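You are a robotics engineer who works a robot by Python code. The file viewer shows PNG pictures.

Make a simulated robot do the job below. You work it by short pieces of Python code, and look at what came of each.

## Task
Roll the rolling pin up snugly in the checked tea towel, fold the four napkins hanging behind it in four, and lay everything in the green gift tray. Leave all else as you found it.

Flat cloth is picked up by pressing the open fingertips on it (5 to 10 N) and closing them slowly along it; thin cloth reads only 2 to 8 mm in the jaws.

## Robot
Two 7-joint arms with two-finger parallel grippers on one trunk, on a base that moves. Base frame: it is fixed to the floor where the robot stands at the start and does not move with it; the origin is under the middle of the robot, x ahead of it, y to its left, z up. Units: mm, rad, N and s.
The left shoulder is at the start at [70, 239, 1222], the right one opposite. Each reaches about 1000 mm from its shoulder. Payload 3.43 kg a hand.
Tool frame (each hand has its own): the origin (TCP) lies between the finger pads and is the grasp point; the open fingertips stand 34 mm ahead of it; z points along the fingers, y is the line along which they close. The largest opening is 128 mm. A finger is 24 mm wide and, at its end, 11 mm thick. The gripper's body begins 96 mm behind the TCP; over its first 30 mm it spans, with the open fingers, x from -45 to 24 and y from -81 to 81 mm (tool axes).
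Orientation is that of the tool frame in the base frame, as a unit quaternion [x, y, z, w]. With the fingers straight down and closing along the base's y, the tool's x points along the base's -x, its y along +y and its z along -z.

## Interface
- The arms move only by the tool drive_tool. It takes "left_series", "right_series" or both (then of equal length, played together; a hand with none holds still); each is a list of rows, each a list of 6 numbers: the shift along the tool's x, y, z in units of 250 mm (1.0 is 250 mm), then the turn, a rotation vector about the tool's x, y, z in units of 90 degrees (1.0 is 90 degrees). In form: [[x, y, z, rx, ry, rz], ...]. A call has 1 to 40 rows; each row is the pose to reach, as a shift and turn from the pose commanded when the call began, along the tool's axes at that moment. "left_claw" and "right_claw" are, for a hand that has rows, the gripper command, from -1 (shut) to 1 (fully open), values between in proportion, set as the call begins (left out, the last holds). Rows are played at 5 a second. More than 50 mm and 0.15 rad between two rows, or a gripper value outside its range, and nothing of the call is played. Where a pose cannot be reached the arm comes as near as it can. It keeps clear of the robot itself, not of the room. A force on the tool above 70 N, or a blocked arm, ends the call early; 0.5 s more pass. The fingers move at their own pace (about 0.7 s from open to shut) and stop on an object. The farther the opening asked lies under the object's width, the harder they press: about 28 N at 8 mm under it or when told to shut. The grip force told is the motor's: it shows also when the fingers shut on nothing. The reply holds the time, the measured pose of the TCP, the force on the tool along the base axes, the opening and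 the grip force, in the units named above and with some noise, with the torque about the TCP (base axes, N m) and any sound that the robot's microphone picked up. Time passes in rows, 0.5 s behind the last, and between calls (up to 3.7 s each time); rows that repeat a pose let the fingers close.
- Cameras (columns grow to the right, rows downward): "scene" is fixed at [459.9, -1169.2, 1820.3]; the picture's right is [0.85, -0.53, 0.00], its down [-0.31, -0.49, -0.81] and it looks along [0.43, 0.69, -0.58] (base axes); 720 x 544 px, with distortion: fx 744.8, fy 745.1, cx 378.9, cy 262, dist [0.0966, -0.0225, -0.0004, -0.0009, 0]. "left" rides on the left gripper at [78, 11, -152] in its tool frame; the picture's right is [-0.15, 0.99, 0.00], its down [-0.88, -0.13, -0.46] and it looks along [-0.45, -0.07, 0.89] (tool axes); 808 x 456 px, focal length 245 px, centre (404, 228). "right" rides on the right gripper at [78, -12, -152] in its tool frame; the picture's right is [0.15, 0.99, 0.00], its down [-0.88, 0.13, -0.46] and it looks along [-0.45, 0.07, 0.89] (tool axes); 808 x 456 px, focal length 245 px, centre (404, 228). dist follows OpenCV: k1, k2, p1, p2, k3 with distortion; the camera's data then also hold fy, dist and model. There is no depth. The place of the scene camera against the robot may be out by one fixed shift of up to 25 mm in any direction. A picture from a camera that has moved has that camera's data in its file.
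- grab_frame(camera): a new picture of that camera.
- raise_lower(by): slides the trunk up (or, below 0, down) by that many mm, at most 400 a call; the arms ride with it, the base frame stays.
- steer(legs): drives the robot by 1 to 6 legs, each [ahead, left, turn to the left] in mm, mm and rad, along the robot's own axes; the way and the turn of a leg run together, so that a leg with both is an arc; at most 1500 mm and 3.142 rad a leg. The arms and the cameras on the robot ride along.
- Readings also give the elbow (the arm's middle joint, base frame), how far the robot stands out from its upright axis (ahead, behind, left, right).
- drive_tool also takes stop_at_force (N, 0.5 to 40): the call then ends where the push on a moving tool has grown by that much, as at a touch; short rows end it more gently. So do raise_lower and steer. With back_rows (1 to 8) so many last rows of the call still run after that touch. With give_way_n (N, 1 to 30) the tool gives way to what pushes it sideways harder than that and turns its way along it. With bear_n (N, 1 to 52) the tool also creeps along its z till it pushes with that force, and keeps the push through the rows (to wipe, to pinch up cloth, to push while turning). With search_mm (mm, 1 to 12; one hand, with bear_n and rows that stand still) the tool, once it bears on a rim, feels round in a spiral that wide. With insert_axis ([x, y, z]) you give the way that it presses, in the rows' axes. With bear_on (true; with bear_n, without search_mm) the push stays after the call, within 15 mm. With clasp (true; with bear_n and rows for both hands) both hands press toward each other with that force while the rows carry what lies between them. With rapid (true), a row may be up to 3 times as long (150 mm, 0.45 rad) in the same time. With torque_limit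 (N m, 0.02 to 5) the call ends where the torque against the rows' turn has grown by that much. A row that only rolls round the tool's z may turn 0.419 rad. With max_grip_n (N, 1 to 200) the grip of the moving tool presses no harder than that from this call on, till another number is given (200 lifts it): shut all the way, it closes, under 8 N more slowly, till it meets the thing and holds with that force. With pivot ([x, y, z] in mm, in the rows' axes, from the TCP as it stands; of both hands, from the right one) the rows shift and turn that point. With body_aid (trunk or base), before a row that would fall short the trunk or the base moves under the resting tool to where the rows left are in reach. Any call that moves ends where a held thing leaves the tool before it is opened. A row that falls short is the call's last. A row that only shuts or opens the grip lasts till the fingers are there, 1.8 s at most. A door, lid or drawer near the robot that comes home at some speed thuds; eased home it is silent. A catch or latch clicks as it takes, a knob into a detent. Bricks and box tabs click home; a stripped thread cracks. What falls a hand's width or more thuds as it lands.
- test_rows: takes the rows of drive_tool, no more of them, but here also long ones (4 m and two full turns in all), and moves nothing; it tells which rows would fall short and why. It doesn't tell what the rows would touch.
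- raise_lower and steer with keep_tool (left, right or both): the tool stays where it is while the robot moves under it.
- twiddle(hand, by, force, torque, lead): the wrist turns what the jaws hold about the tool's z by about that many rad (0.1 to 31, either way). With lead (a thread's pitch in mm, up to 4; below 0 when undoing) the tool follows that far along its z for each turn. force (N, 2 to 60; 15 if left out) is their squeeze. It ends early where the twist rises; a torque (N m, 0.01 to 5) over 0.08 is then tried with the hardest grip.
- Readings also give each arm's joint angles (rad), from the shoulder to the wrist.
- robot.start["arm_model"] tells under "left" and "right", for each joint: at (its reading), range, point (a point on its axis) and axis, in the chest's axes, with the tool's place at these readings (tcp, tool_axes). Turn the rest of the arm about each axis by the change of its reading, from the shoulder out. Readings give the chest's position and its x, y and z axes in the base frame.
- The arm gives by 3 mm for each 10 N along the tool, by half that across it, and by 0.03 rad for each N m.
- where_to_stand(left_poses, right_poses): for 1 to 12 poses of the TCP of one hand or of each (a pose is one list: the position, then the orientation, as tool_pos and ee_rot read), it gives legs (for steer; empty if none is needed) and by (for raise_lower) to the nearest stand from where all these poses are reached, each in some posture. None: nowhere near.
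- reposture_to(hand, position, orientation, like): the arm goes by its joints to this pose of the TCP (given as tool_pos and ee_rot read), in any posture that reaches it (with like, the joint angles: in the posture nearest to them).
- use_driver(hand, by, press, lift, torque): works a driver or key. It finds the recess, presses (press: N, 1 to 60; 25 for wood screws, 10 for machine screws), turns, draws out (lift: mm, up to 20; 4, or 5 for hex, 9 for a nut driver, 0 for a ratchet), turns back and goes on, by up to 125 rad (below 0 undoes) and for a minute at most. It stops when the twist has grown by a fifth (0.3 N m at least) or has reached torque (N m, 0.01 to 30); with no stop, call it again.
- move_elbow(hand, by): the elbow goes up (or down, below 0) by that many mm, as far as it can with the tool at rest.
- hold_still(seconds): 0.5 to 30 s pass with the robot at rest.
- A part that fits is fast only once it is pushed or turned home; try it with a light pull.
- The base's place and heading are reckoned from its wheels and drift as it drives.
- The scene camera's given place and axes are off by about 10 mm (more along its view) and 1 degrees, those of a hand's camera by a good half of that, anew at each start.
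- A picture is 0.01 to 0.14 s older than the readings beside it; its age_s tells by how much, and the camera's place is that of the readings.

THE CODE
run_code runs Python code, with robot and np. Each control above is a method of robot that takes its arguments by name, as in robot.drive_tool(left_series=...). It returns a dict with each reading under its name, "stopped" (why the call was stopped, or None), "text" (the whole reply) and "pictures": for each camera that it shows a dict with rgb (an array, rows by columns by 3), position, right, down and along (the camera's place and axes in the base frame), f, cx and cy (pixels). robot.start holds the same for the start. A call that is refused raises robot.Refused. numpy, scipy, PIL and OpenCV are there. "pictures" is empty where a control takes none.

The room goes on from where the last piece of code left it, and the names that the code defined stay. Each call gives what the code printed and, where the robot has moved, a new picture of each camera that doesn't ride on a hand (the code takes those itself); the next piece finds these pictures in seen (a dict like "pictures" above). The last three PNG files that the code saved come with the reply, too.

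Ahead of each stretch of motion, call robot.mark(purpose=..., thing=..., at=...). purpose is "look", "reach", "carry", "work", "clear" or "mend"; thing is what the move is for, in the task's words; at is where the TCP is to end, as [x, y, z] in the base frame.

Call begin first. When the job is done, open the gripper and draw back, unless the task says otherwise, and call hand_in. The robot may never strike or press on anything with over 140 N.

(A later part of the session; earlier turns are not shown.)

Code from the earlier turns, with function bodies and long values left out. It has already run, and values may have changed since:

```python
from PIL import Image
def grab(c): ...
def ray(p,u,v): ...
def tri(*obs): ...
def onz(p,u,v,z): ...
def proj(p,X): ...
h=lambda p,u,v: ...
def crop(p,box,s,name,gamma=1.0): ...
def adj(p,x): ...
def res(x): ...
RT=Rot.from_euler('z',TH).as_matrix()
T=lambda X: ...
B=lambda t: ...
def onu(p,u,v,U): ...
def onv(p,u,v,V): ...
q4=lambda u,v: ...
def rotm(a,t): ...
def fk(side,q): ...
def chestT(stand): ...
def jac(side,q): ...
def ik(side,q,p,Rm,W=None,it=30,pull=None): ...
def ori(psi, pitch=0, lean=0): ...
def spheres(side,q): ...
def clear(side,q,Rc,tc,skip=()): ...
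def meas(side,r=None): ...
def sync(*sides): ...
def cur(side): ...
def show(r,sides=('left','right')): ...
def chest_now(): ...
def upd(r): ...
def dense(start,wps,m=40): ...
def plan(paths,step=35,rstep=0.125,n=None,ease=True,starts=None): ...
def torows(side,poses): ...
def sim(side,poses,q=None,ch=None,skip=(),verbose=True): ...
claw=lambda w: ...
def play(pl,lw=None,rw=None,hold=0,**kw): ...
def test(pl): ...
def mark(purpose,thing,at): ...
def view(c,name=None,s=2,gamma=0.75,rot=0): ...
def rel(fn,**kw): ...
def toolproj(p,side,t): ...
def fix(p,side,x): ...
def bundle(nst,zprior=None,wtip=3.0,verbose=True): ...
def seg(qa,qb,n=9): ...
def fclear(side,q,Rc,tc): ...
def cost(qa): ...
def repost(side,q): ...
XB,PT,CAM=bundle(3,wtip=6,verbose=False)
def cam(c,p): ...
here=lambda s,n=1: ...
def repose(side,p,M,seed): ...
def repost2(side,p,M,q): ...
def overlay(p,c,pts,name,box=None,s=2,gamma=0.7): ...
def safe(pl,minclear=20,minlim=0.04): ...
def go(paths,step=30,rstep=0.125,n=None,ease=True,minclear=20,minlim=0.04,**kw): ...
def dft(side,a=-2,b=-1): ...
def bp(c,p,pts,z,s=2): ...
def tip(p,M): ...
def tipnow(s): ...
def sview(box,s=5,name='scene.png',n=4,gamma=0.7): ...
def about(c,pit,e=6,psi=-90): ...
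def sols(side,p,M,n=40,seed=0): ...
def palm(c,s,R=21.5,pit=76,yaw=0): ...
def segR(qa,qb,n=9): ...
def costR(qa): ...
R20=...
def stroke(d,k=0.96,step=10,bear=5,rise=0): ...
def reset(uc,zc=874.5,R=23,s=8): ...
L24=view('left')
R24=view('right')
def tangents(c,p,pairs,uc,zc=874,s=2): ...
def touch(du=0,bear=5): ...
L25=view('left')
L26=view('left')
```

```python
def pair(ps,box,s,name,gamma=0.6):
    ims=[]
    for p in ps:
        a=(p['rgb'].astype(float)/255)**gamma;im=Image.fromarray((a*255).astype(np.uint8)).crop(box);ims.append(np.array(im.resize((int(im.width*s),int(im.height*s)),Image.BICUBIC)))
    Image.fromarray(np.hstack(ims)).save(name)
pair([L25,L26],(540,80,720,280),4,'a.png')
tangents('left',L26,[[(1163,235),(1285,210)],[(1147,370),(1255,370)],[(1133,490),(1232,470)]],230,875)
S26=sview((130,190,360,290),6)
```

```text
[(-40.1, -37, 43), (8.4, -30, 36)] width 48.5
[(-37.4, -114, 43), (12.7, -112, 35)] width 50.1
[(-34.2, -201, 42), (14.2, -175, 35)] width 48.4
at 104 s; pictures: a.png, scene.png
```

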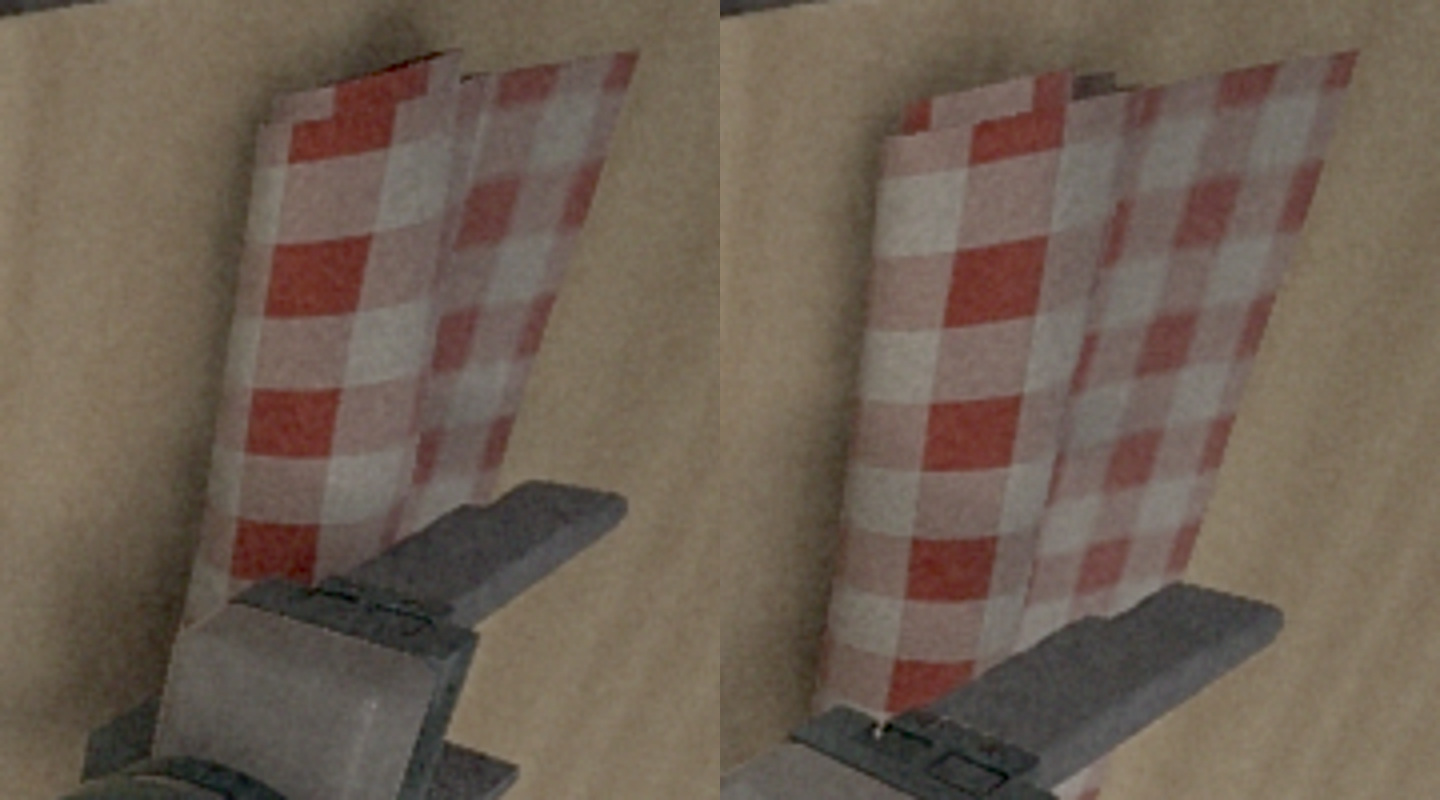

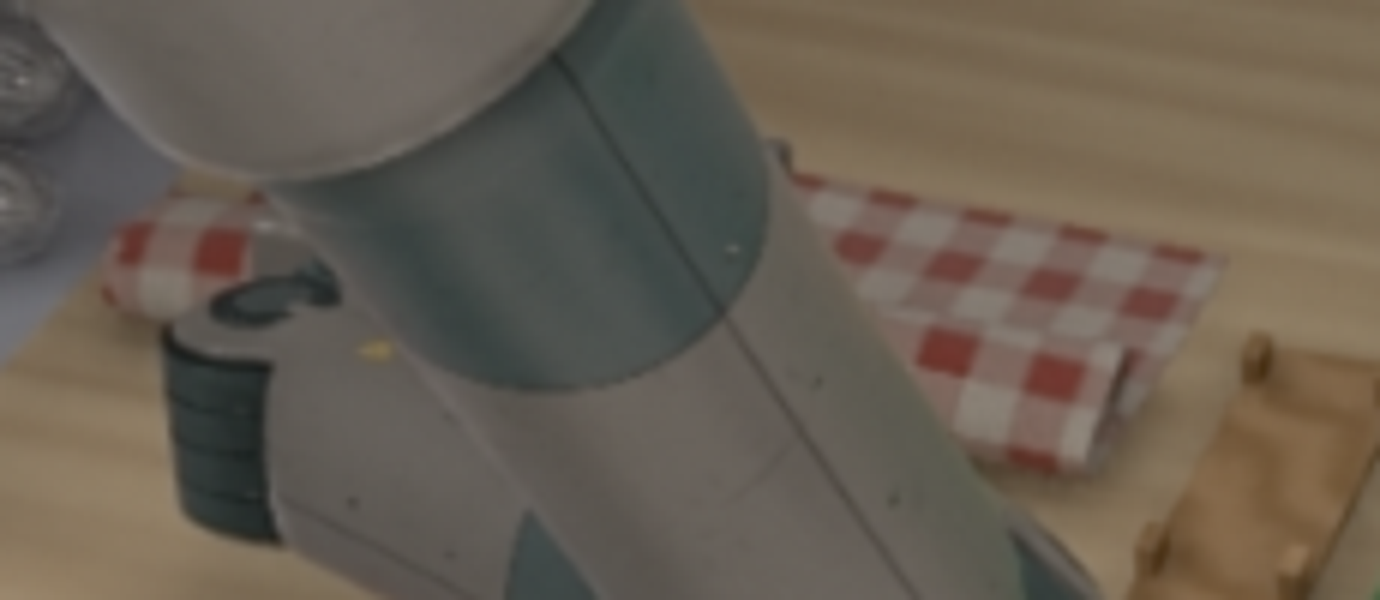

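```python
p,M=cur('right')
r=play(plan({'right':[(p+[-23,0,-2],ori(0,76))]},step=15))
r=touch(0)
dft('right')
r=stroke(88,step=12)
L27=view('left');R27=view('right')
```

```text
t 104.4 stopped: None {}
  right p [ 207.5 -217.7  924.9] z [ 0.97  0.01 -0.24] F [-0.2 -1.8 -0.6] w 91.8 g 0.0 elb [-189. -502. 1065.] q [ 0.38  0.18 -1.39  1.5  -0.96 -1.05 -1.53] (53, 'body', 'table')
t 106.0 stopped: None {}
  right p [ 206.1 -216.9  909.3] z [ 0.97  0.01 -0.23] F [-0.9 -2.9  8.6] w 91.8 g 0.0 elb [-191. -495. 1063.] q [ 0.38  0.17 -1.4   1.44 -1.01 -1.03 -1.47] (36, 'body', 'table')
right dF [-0.7 -1.1  9.2] dT [ 0.129 -0.2    0.06 ] centre of pressure u,v 24.4 18.1
t 109.7 stopped: None {}
  right p [ 376.8 -216.5  888.9] z [ 0.97 -0.   -0.26] F [-0.2 -1.7  8.5] w 91.8 g 0.0 elb [ -80. -403. 1118.] q [ 0.61 -0.1  -1.33  0.78 -1.03 -0.72 -1.2 ] (20, 'body', 'table')
at 110 s; pictures: scene, left.png, right.png
```

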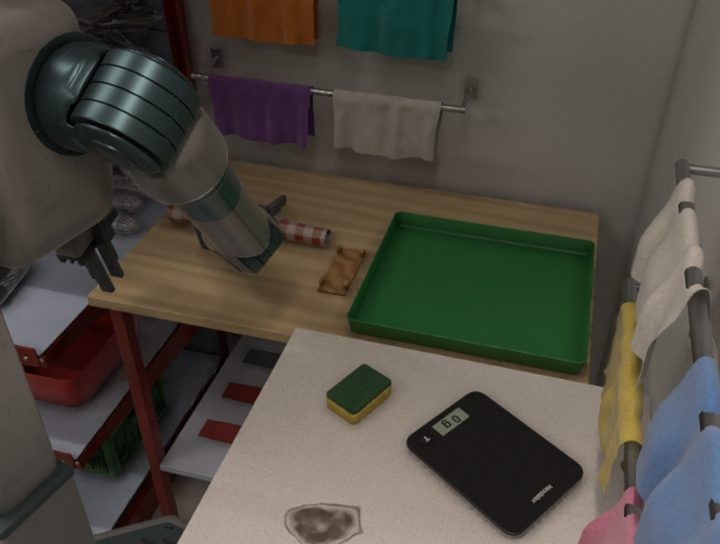

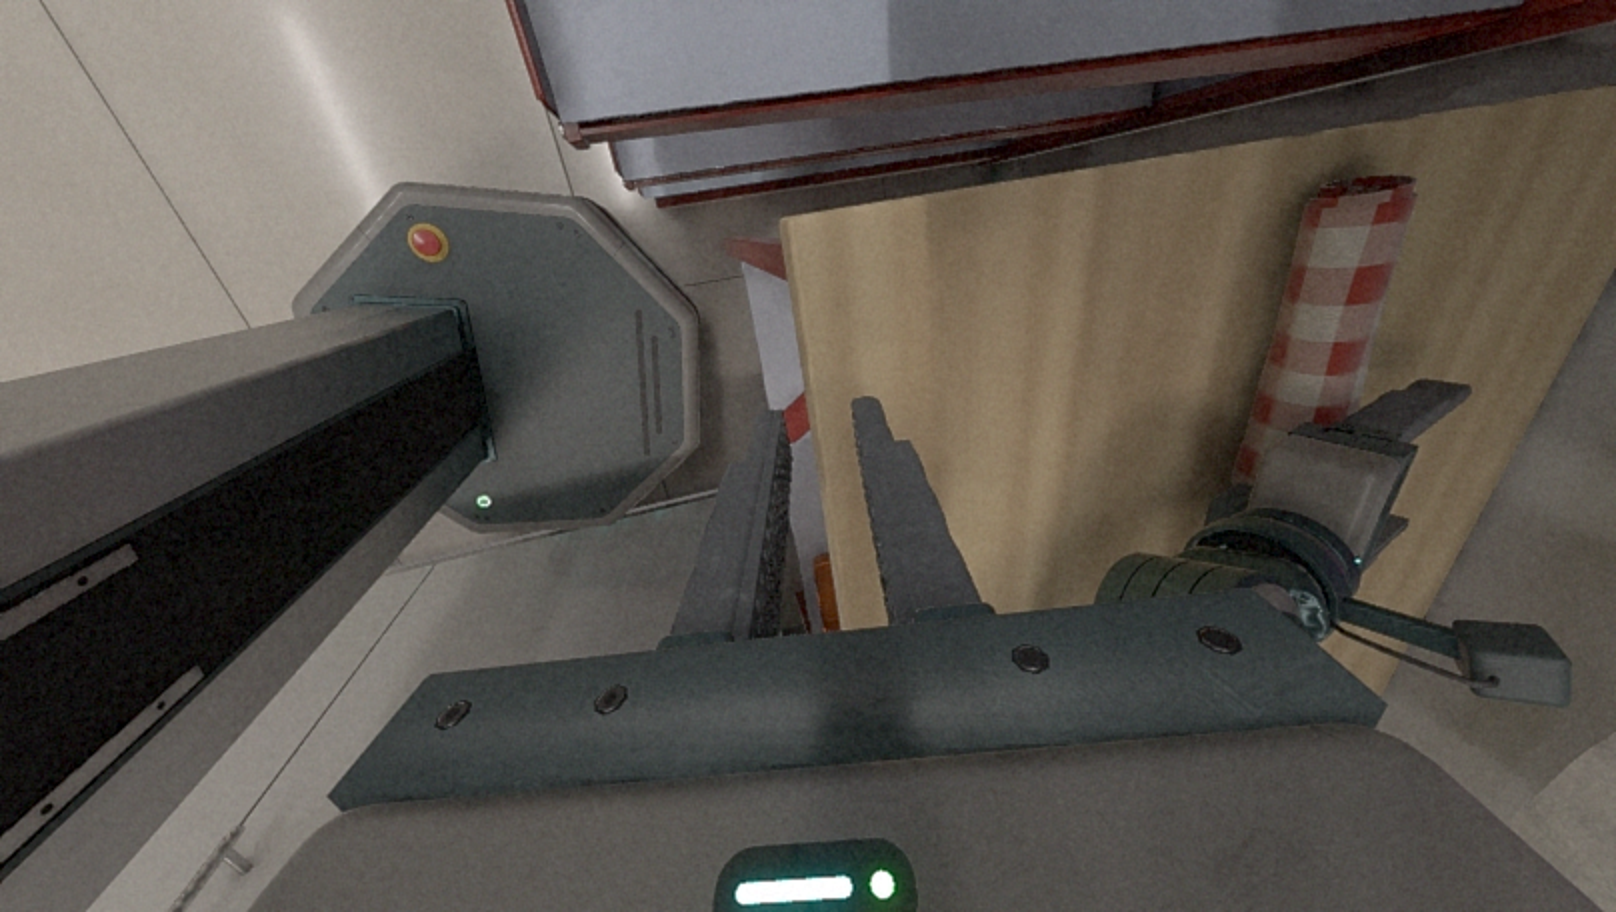

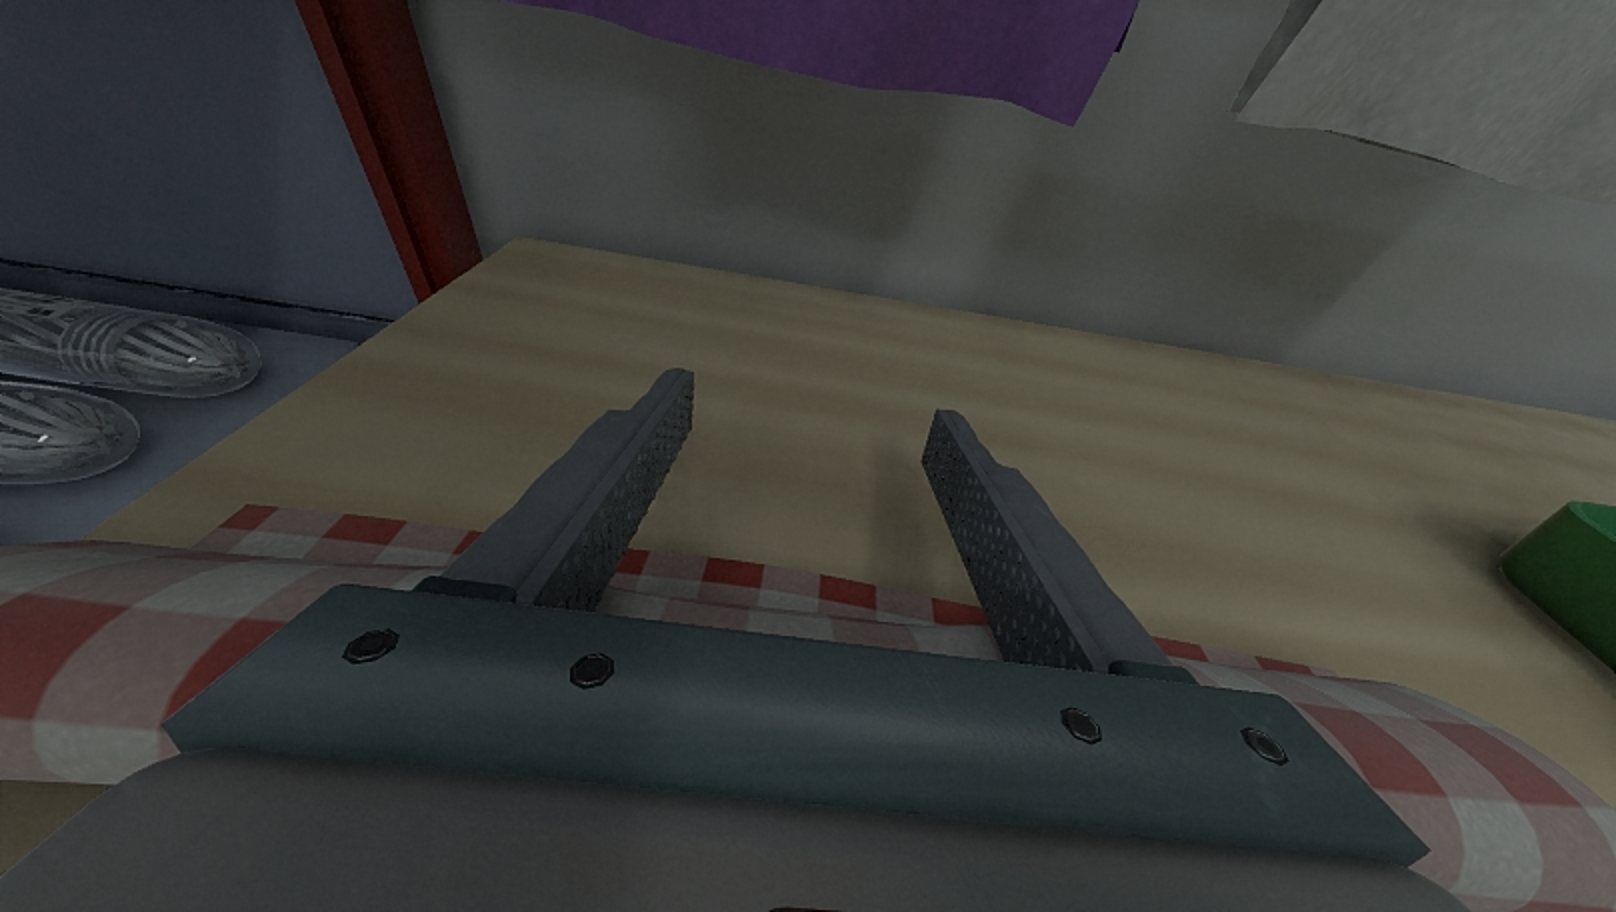

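```python
r=reset(305,875,24,s=12)
L28=view('left');R28=view('right');S28=sview((150,180,360,270),7)
```

```text
t 111.4 stopped: None {}
  right p [ 290.9 -216.6  926.2] z [ 0.97 -0.   -0.23] F [-0.5 -1.  -0.8] w 91.8 g 0.1 elb [-142. -468. 1081.] q [ 0.48  0.08 -1.32  1.28 -0.95 -0.92 -1.48] (53, 'body', 'table')
at 111 s; pictures: scene, left.png, right.png, scene.png
```

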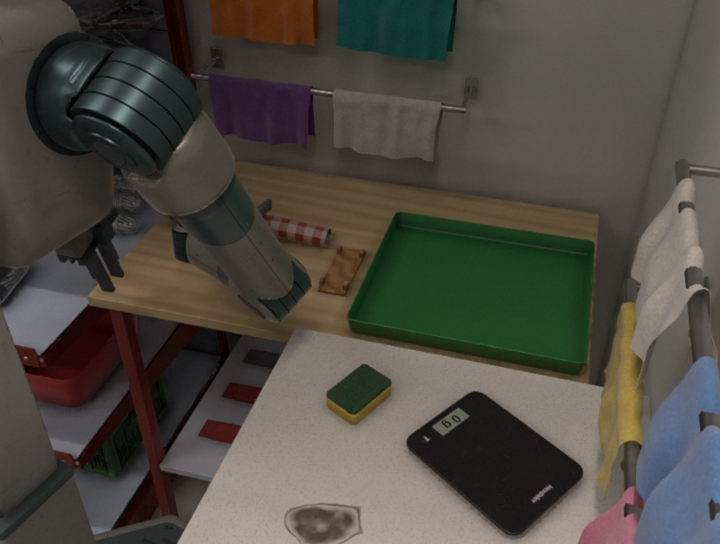

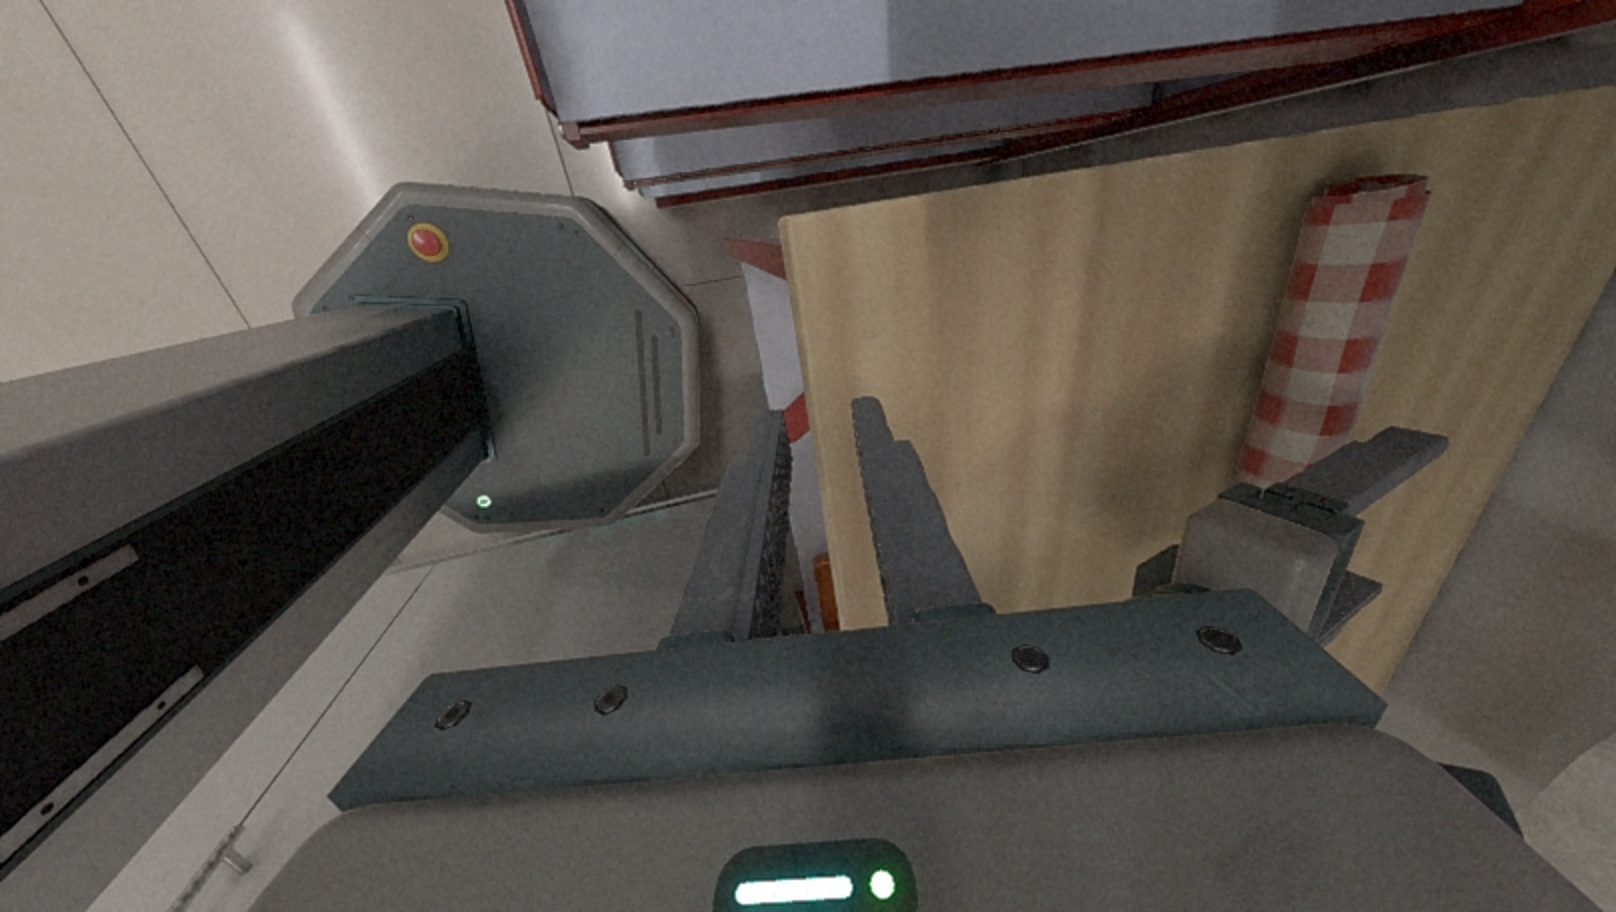

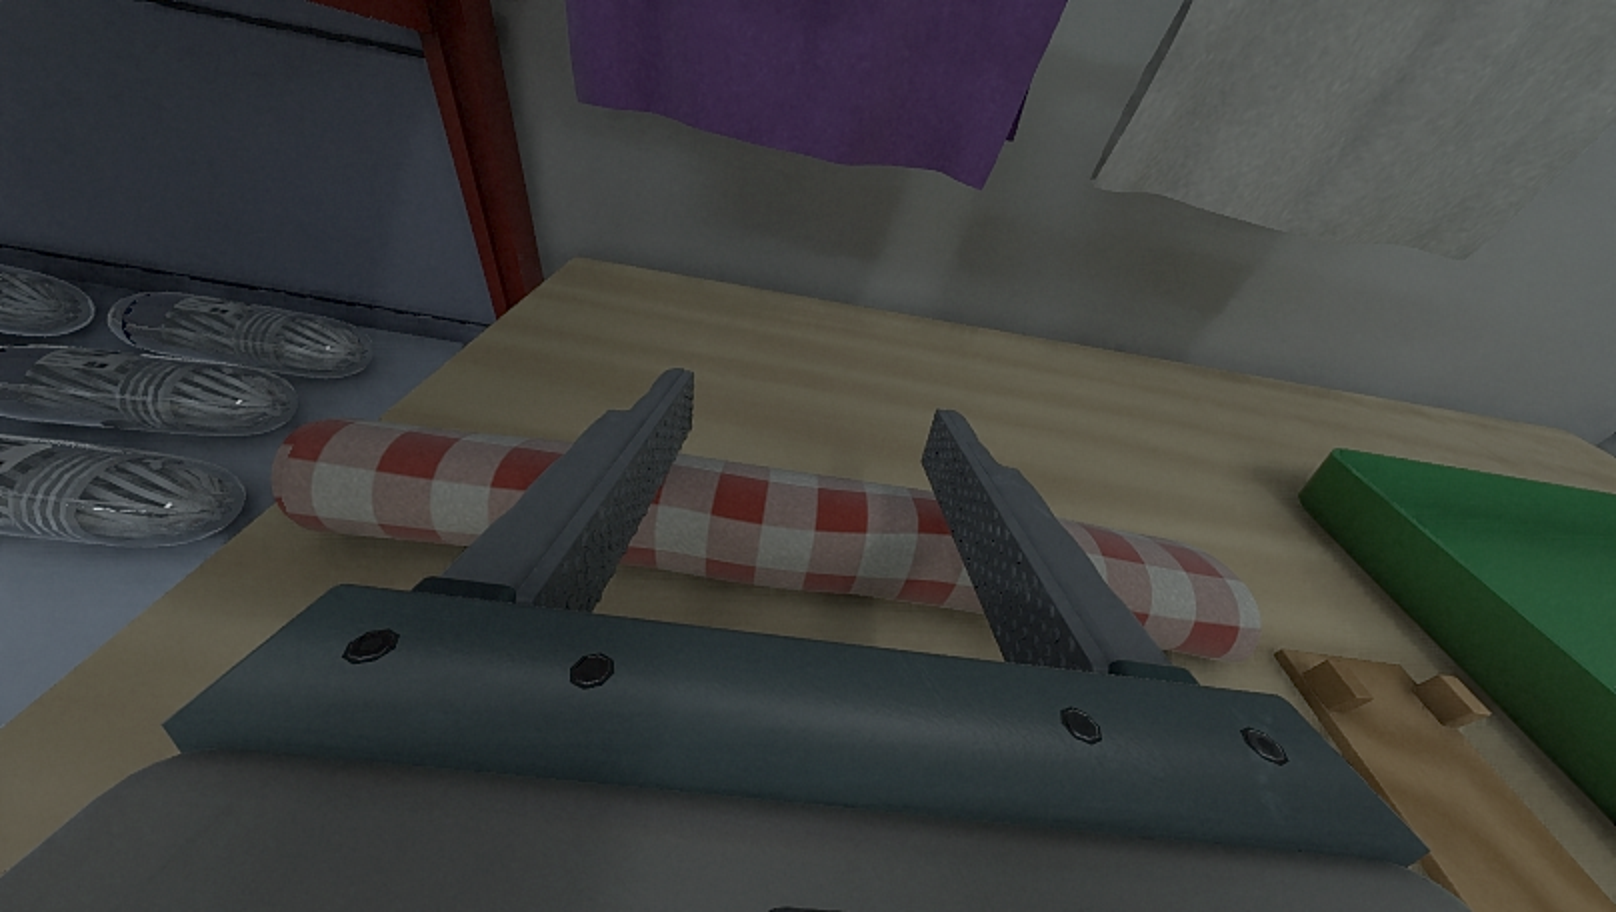

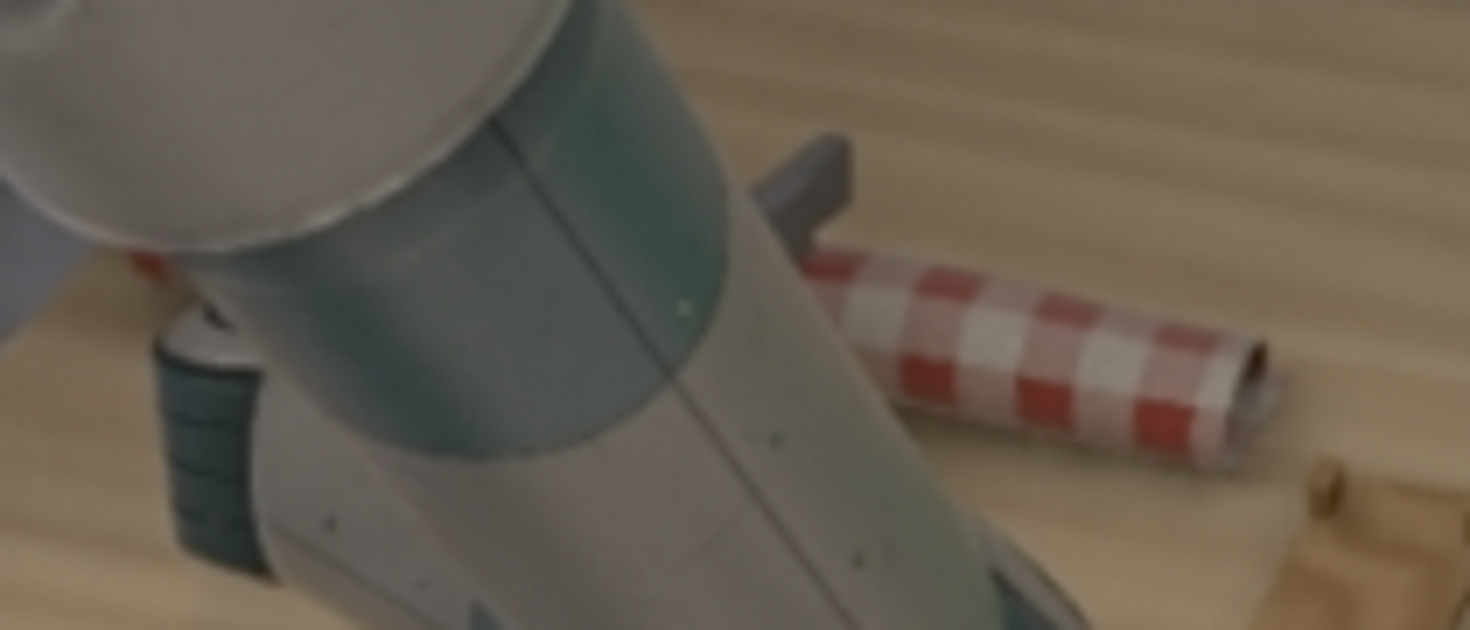

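```python
tangents('left',L28,[[(1305,200),(1428,183)],[(1272,335),(1385,335)],[(1243,455),(1356,430)]],312,875)
tangents('right',R28,[[(720,580),(725,461)],[(880,602),(885,483)],[(400,540),(420,425)],[(1200,657),(1170,541)]],312,875)
print('edge',bp('right',R27,[(246,504),(470,532),(760,564),(960,603),(1290,660)],852))
```

```text
[(-32.4, -32, 35), (12.3, -30, 29)] width 44.7
[(-31.0, -109, 34), (16.7, -107, 28)] width 47.7
[(-29.3, -195, 34), (19.2, -166, 28)] width 48.5
[(-30.9, -190, 55), (18.1, -184, 42)] width 49.0
[(-31.2, -257, 55), (19.0, -253, 41)] width 50.2
[(-31.9, -66, 55), (14.1, -60, 43)] width 46.0
[(-36.3, -399, 56), (12.2, -387, 43)] width 48.5
edge [[ 356.1  -38.1  852. ]
 [ 356.5 -108.   852. ]
 [ 358.8 -204.9  852. ]
 [ 353.5 -276.   852. ]
 [ 347.5 -396.4  852. ]]
at 111 s; pictures: none, as the robot has not moved
```

```python
r=touch(0)
r=stroke(30,step=12)
p,M=cur('right')
mark('reach','rolled-up rolling pin',[327,-216,898])
paths={'right':[(p+10*M[:,0],M),(p+[-18,0,38],ori(-8,70)),([322,-216,965],ori(-55,42)),([312,-216,950],ori(-90,16))]}
pl=plan(paths);ok=safe(pl);print(ok)
if ok:
    r=play(pl,rw=78);sync('right');R29=view('right');L29=view('left')
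```

```text
t 112.7 stopped: None {}
  right p [ 289.8 -216.9  911.5] z [ 0.97 -0.   -0.23] F [ 0.  -2.1  7.8] w 91.8 g 0.1 elb [-144. -463. 1080.] q [ 0.47  0.06 -1.32  1.22 -0.99 -0.9  -1.43] (38, 'body', 'table')
t 114.3 stopped: None {}
  right p [ 347.8 -216.2  906.6] z [ 0.97 -0.   -0.25] F [ 1.4 -1.7 10.1] w 91.8 g 0.1 elb [-105. -432. 1100.] q [ 0.56 -0.02 -1.3   1.   -0.99 -0.8  -1.35] (35, 'body', 'table')
 sim right 17 q [ 0.6  -0.29 -0.54  1.11 -0.01 -1.51 -1.19] elb [ -65. -342. 1142.] err 0.0 lim 0.11 (47, 'body', 'table')
True
t 118.3 stopped: None {}
  right p [ 311.1 -215.6  946.2] z [ 0.27  0.   -0.96] F [ 0.1 -0.6  1.3] w 77.0 g 0.0 elb [ -55. -369. 1142.] q [ 0.64 -0.22 -0.68  1.14  0.11 -1.52 -1.09] (144, 'body', 'napk')
at 118 s; pictures: scene, right.png, left.png
```

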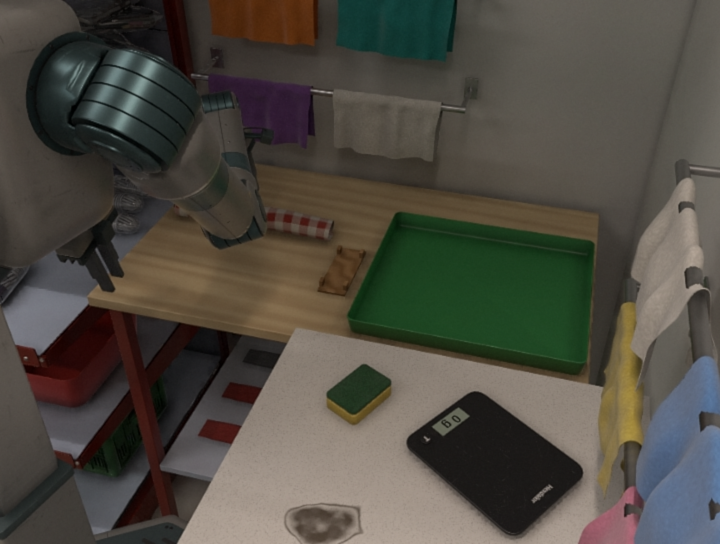

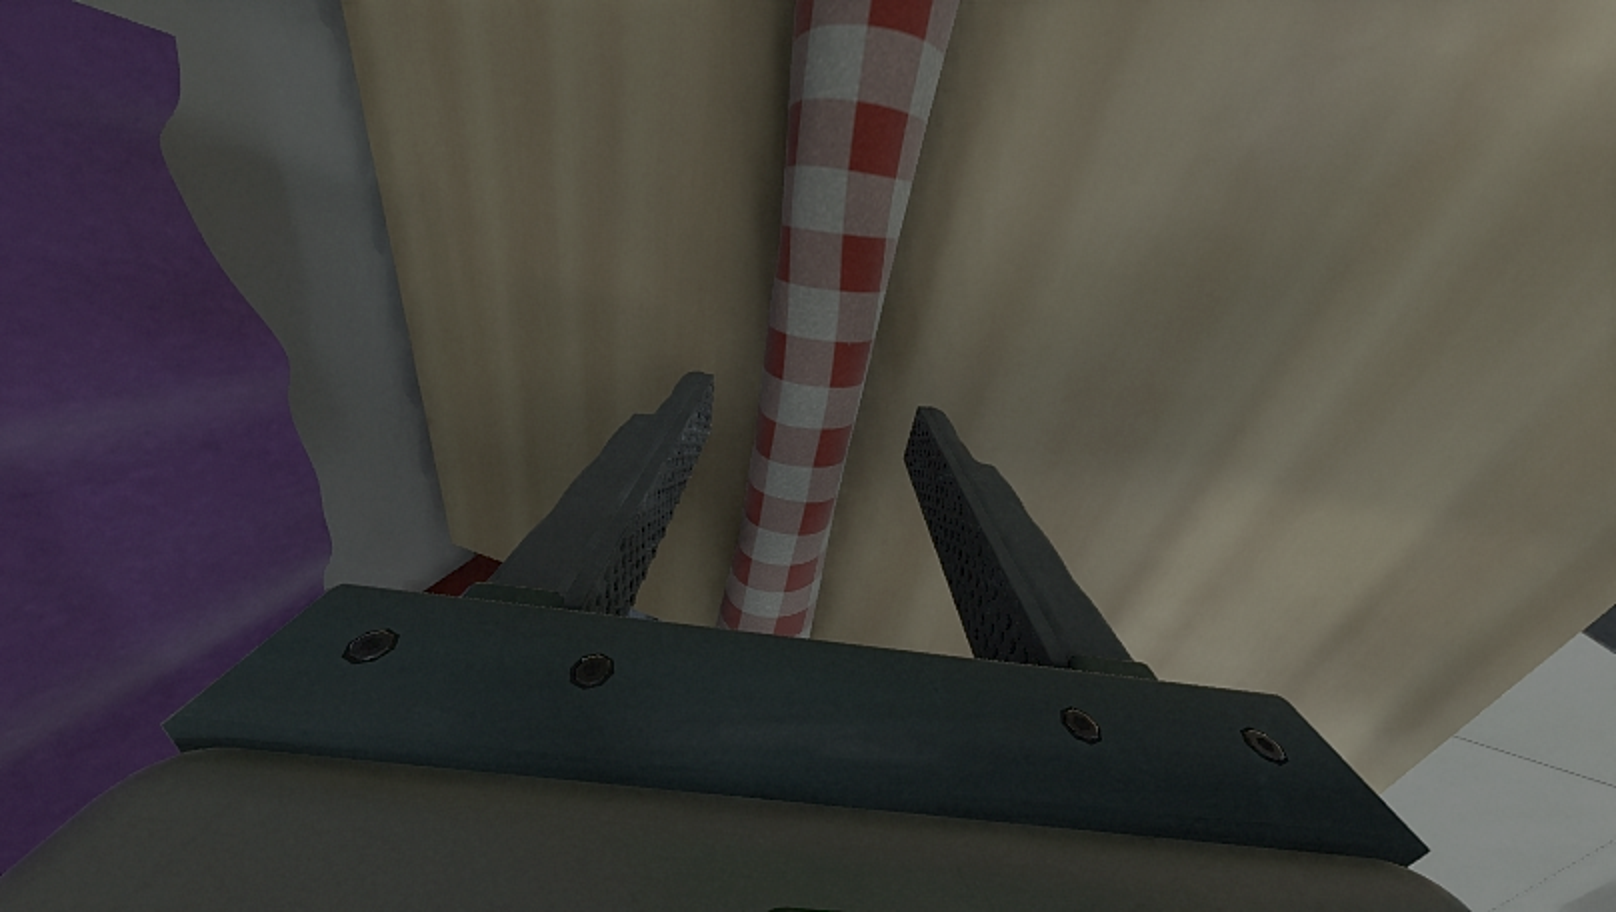

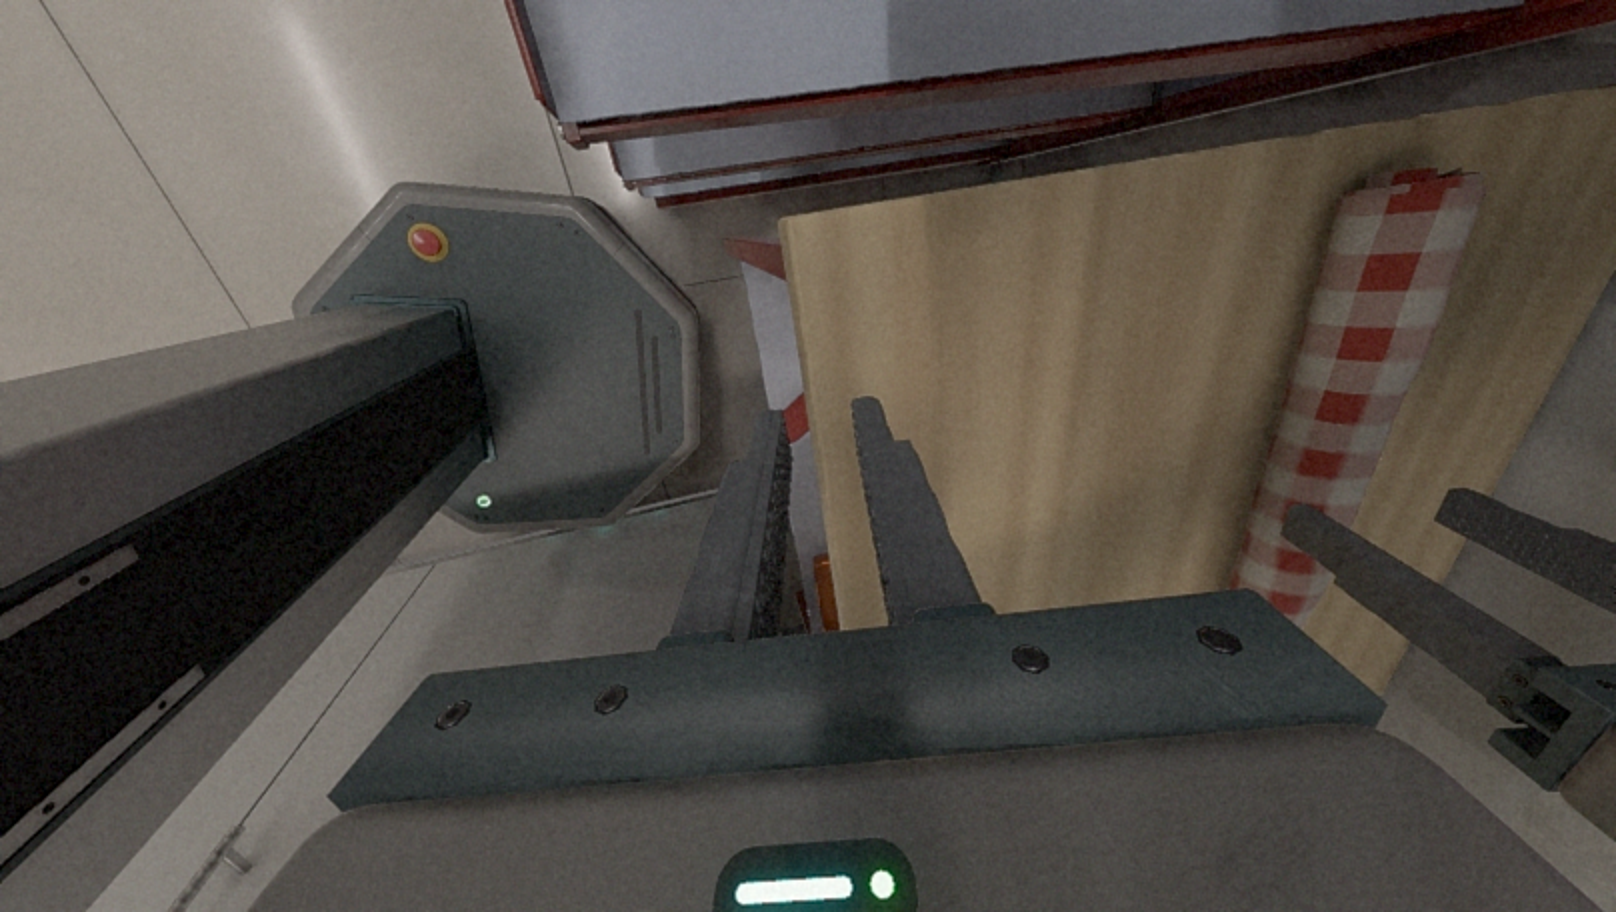

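```python
tangents('right',R29,[[(795,10),(958,10)],[(782,220),(900,220)],[(762,390),(862,390)],[(742,530),(832,530)],[(722,620),(812,620)]],335,874)
tangents('left',L29,[[(1343,195),(1481,178)],[(1305,335),(1430,335)],[(1262,485),(1365,485)]],335,874)
print('ends',bp('left',L29,[(1400,170)],874),bp('scene',grab('scene'),[(333,230)],874,1))
print('tray',[T(PT[n]).round(0) for n in('trayFL','trayFR','trayBL','trayBR')])
st=about([335,-216,873.5],16,9)
q=sim('right',plan({'right':[st]})['right'])
w=[about([330,-216,930],14,9),about([250,-420,985],5,9),about([170,-740,975],-5,9),about([140,-766,915],-8,9),about([78,-766,878],-18,9)]
pp=plan({'right':w},starts={'right':st})['right'];q=sim('right',pp,q)
```

```text
[(24.7, -345, 70), (-29.7, -352, 84)] width 54.4
[(20.3, -280, 71), (-26.2, -288, 83)] width 46.5
[(19.8, -208, 71), (-26.2, -216, 83)] width 46.0
[(21.0, -127, 71), (-26.9, -137, 83)] width 47.9
[(26.4, -60, 69), (-27.1, -71, 83)] width 53.5
[(-29.4, -33, 33), (19.1, -31, 26)] width 48.5
[(-27.8, -114, 32), (23.4, -111, 26)] width 51.2
[(-26.7, -226, 32), (22.0, -211, 26)] width 48.7
ends [[315.2 -22.5 874. ]] [[ 324.  -416.7  874. ]]
tray [array([  26., -546.,  889.]), array([  24., -987.,  887.]), array([ 418., -544.,  883.]), array([ 419., -987.,  881.])]
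 sim right 2 q [ 0.68 -0.26 -0.67  0.88  0.12 -1.32 -1.1 ] elb [ -43. -356. 1157.] err 0 lim 0.14 (108, 'body', 'table')
 sim right 23 q [ 0.58  0.54 -0.35  1.06  0.56 -1.85 -1.8 ] elb [-165. -675. 1163.] err 0 lim 0.06 (67, 'body', 'tray')
at 118 s; pictures: none, as the robot has not moved
```

```python
r=go({'right':[about([332,-217,873.3],15,9)]},step=15,rw=64)
r=play({'right':here('right',3)},rw=0,max_grip_n=22)
mark('carry','rolled-up rolling pin',[84,-766,902])
r=go({'right':[about([328,-222,930],13,9),about([295,-320,975],9,9),about([235,-520,980],3,9),about([165,-745,965],-3,9),about([150,-766,935],-5,9)]},step=32)
R30=view('right');S30=sview((300,170,620,390),4)
```

```text
sim right 5 q [ 0.68 -0.26 -0.67  0.88  0.12 -1.33 -1.11] elb [ -42. -356. 1158.] err 0.0 lim 0.14 (109, 'body', 'table')
t 119.9 stopped: None {}
  right p [ 326.  -218.1  897.4] z [ 0.26 -0.   -0.96] F [-0.8 -0.5  0.4] w 65.4 g 0.1 elb [ -45. -360. 1153.] q [ 0.67 -0.25 -0.68  0.92  0.12 -1.35 -1.1 ] (111, 'body', 'table')
t 122.0 stopped: None {}
  right p [ 326.  -218.7  897.2] z [ 0.26 -0.   -0.97] F [-0.3 -0.4  0.5] w 44.9 g 21.1 elb [ -45. -360. 1153.] q [ 0.67 -0.25 -0.67  0.91  0.12 -1.35 -1.1 ] (111, 'body', 'table')
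 sim right 22 q [ 0.62  0.54 -0.29  1.18  0.59 -1.79 -1.77] elb [-154. -681. 1175.] err 0.0 lim 0.09 (122, 'fore', 'rwall')
t 127.7 stopped: None {}
  right p [ 152.  -767.   959.8] z [-0.08 -0.01 -1.  ] F [-0.3 -0.2 -1.7] w 44.8 g 19.8 elb [-158. -684. 1172.] q [ 0.61  0.55 -0.29  1.22  0.6  -1.8  -1.76] (119, 'fore', 'rwall')
at 128 s; pictures: scene, right.png, scene.png
```

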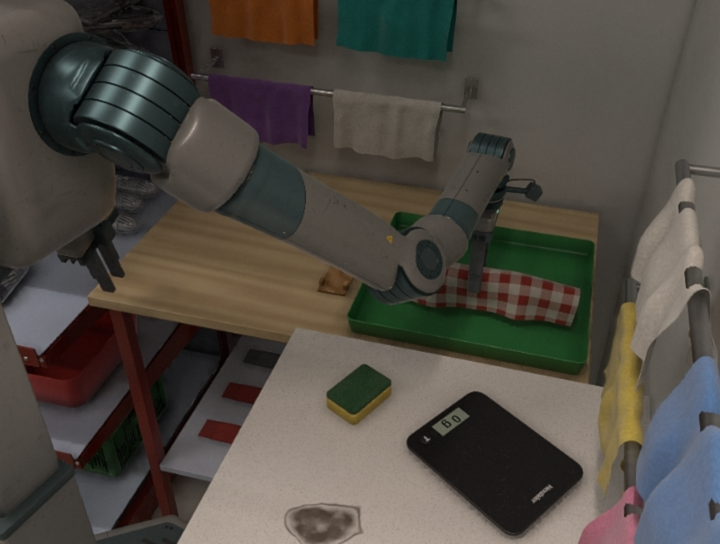

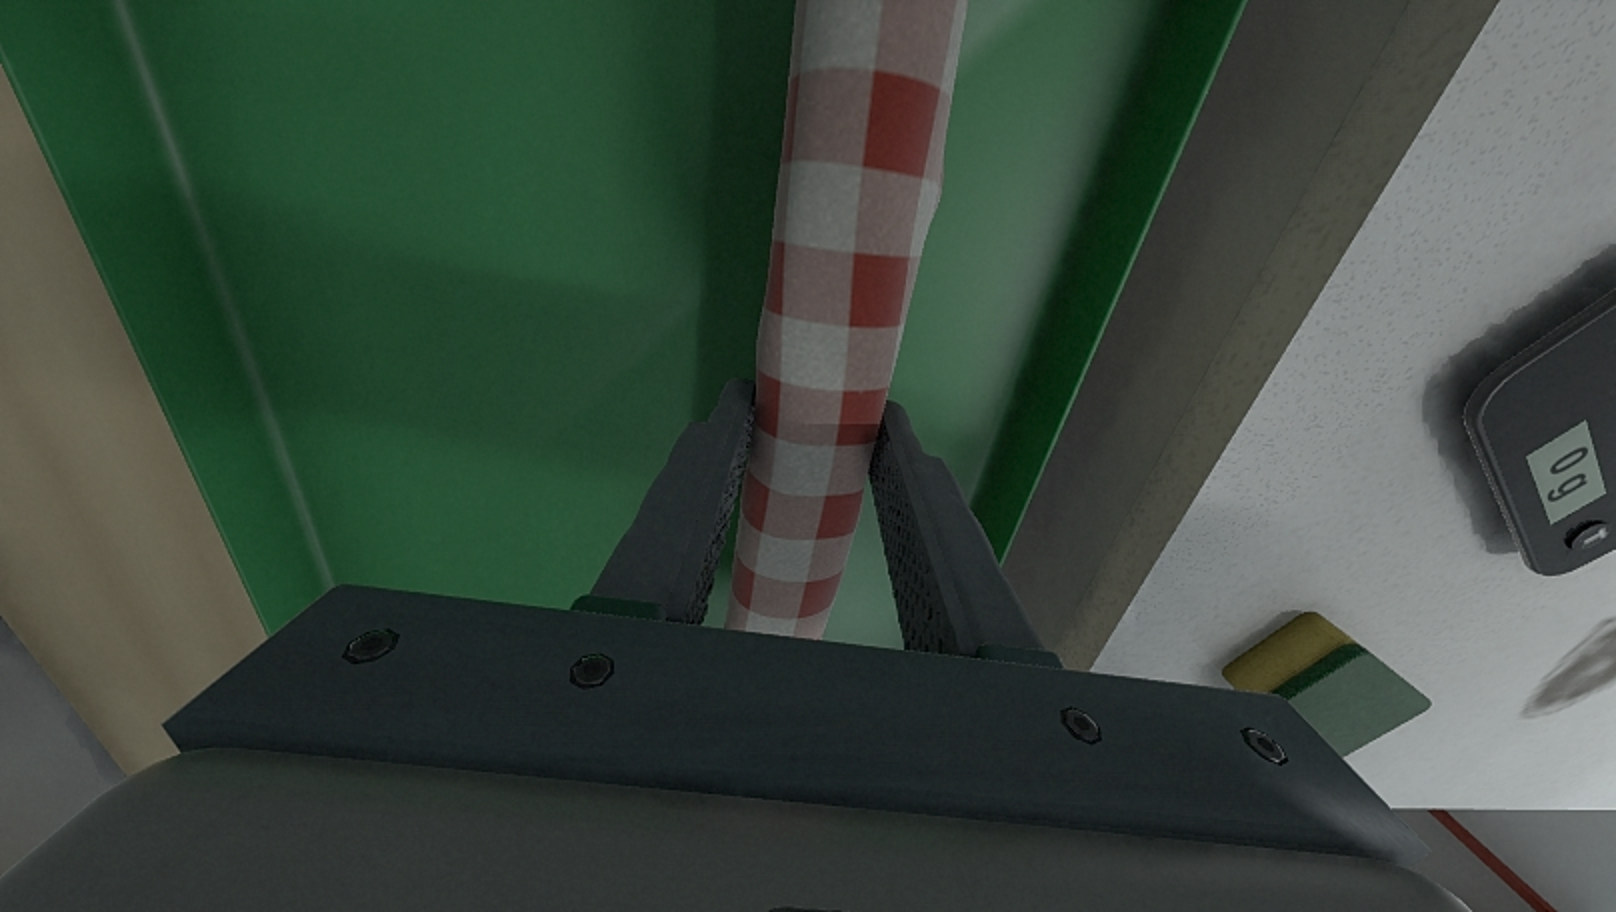

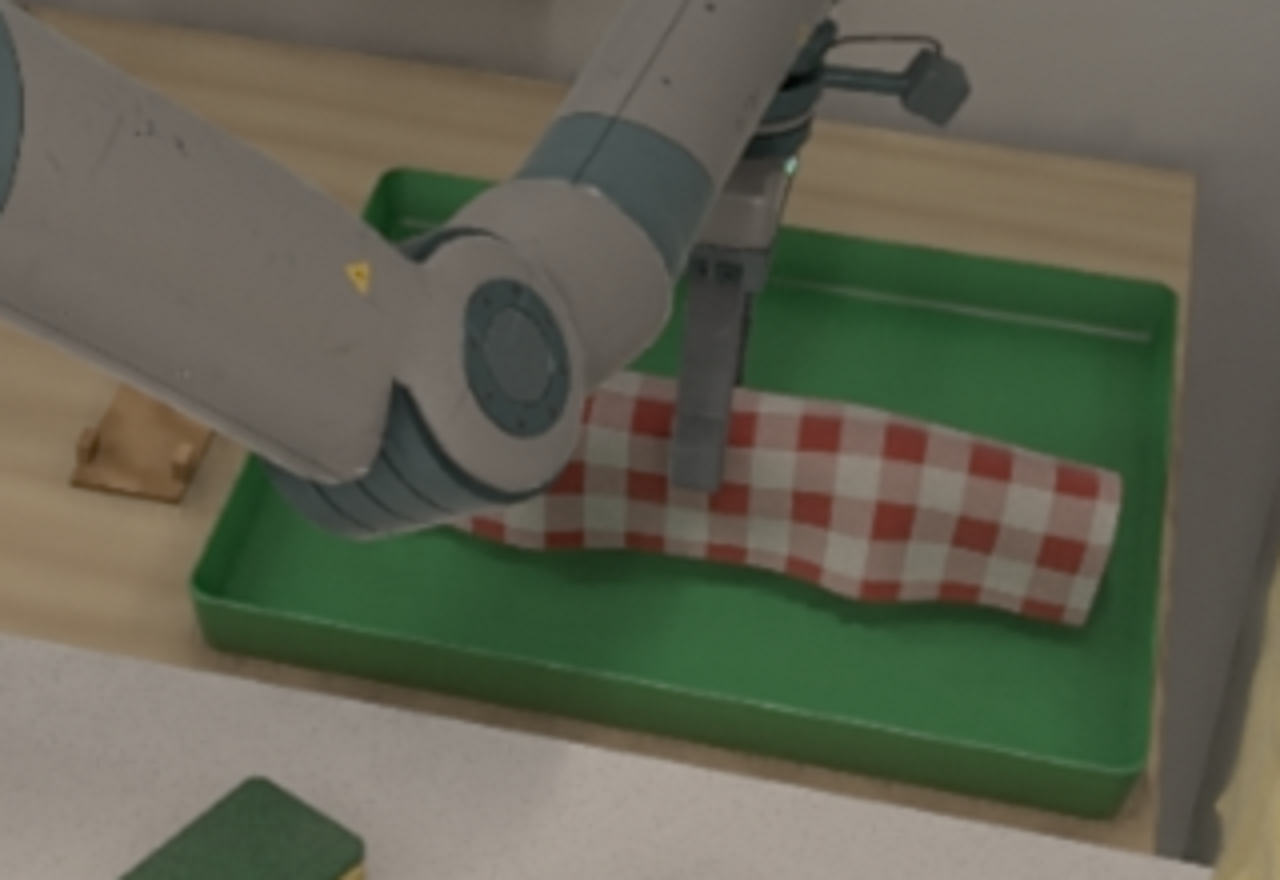

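```python
r=go({'right':[about([146,-766,904],-6,9),about([120,-766,891],-9,9),about([80,-766,883],-13,9)]},step=12)
R31=view('right');S31=sview((300,170,620,390),4)
```

```text
sim right 10 q [ 0.52  0.56 -0.31  1.18  0.59 -1.82 -1.77] elb [-189. -683. 1155.] err 0.0 lim 0.19 (79, 'body', 'tray')
t 130.4 stopped: None {}
  right p [  85.1 -767.5  907.2] z [-0.22  0.   -0.97] F [ 0.4  0.1 -1.9] w 44.2 g 18.6 elb [-193. -686. 1155.] q [ 0.51  0.58 -0.31  1.21  0.61 -1.82 -1.76] (83, 'body', 'tray')
at 130 s; pictures: scene, right.png, scene.png
```

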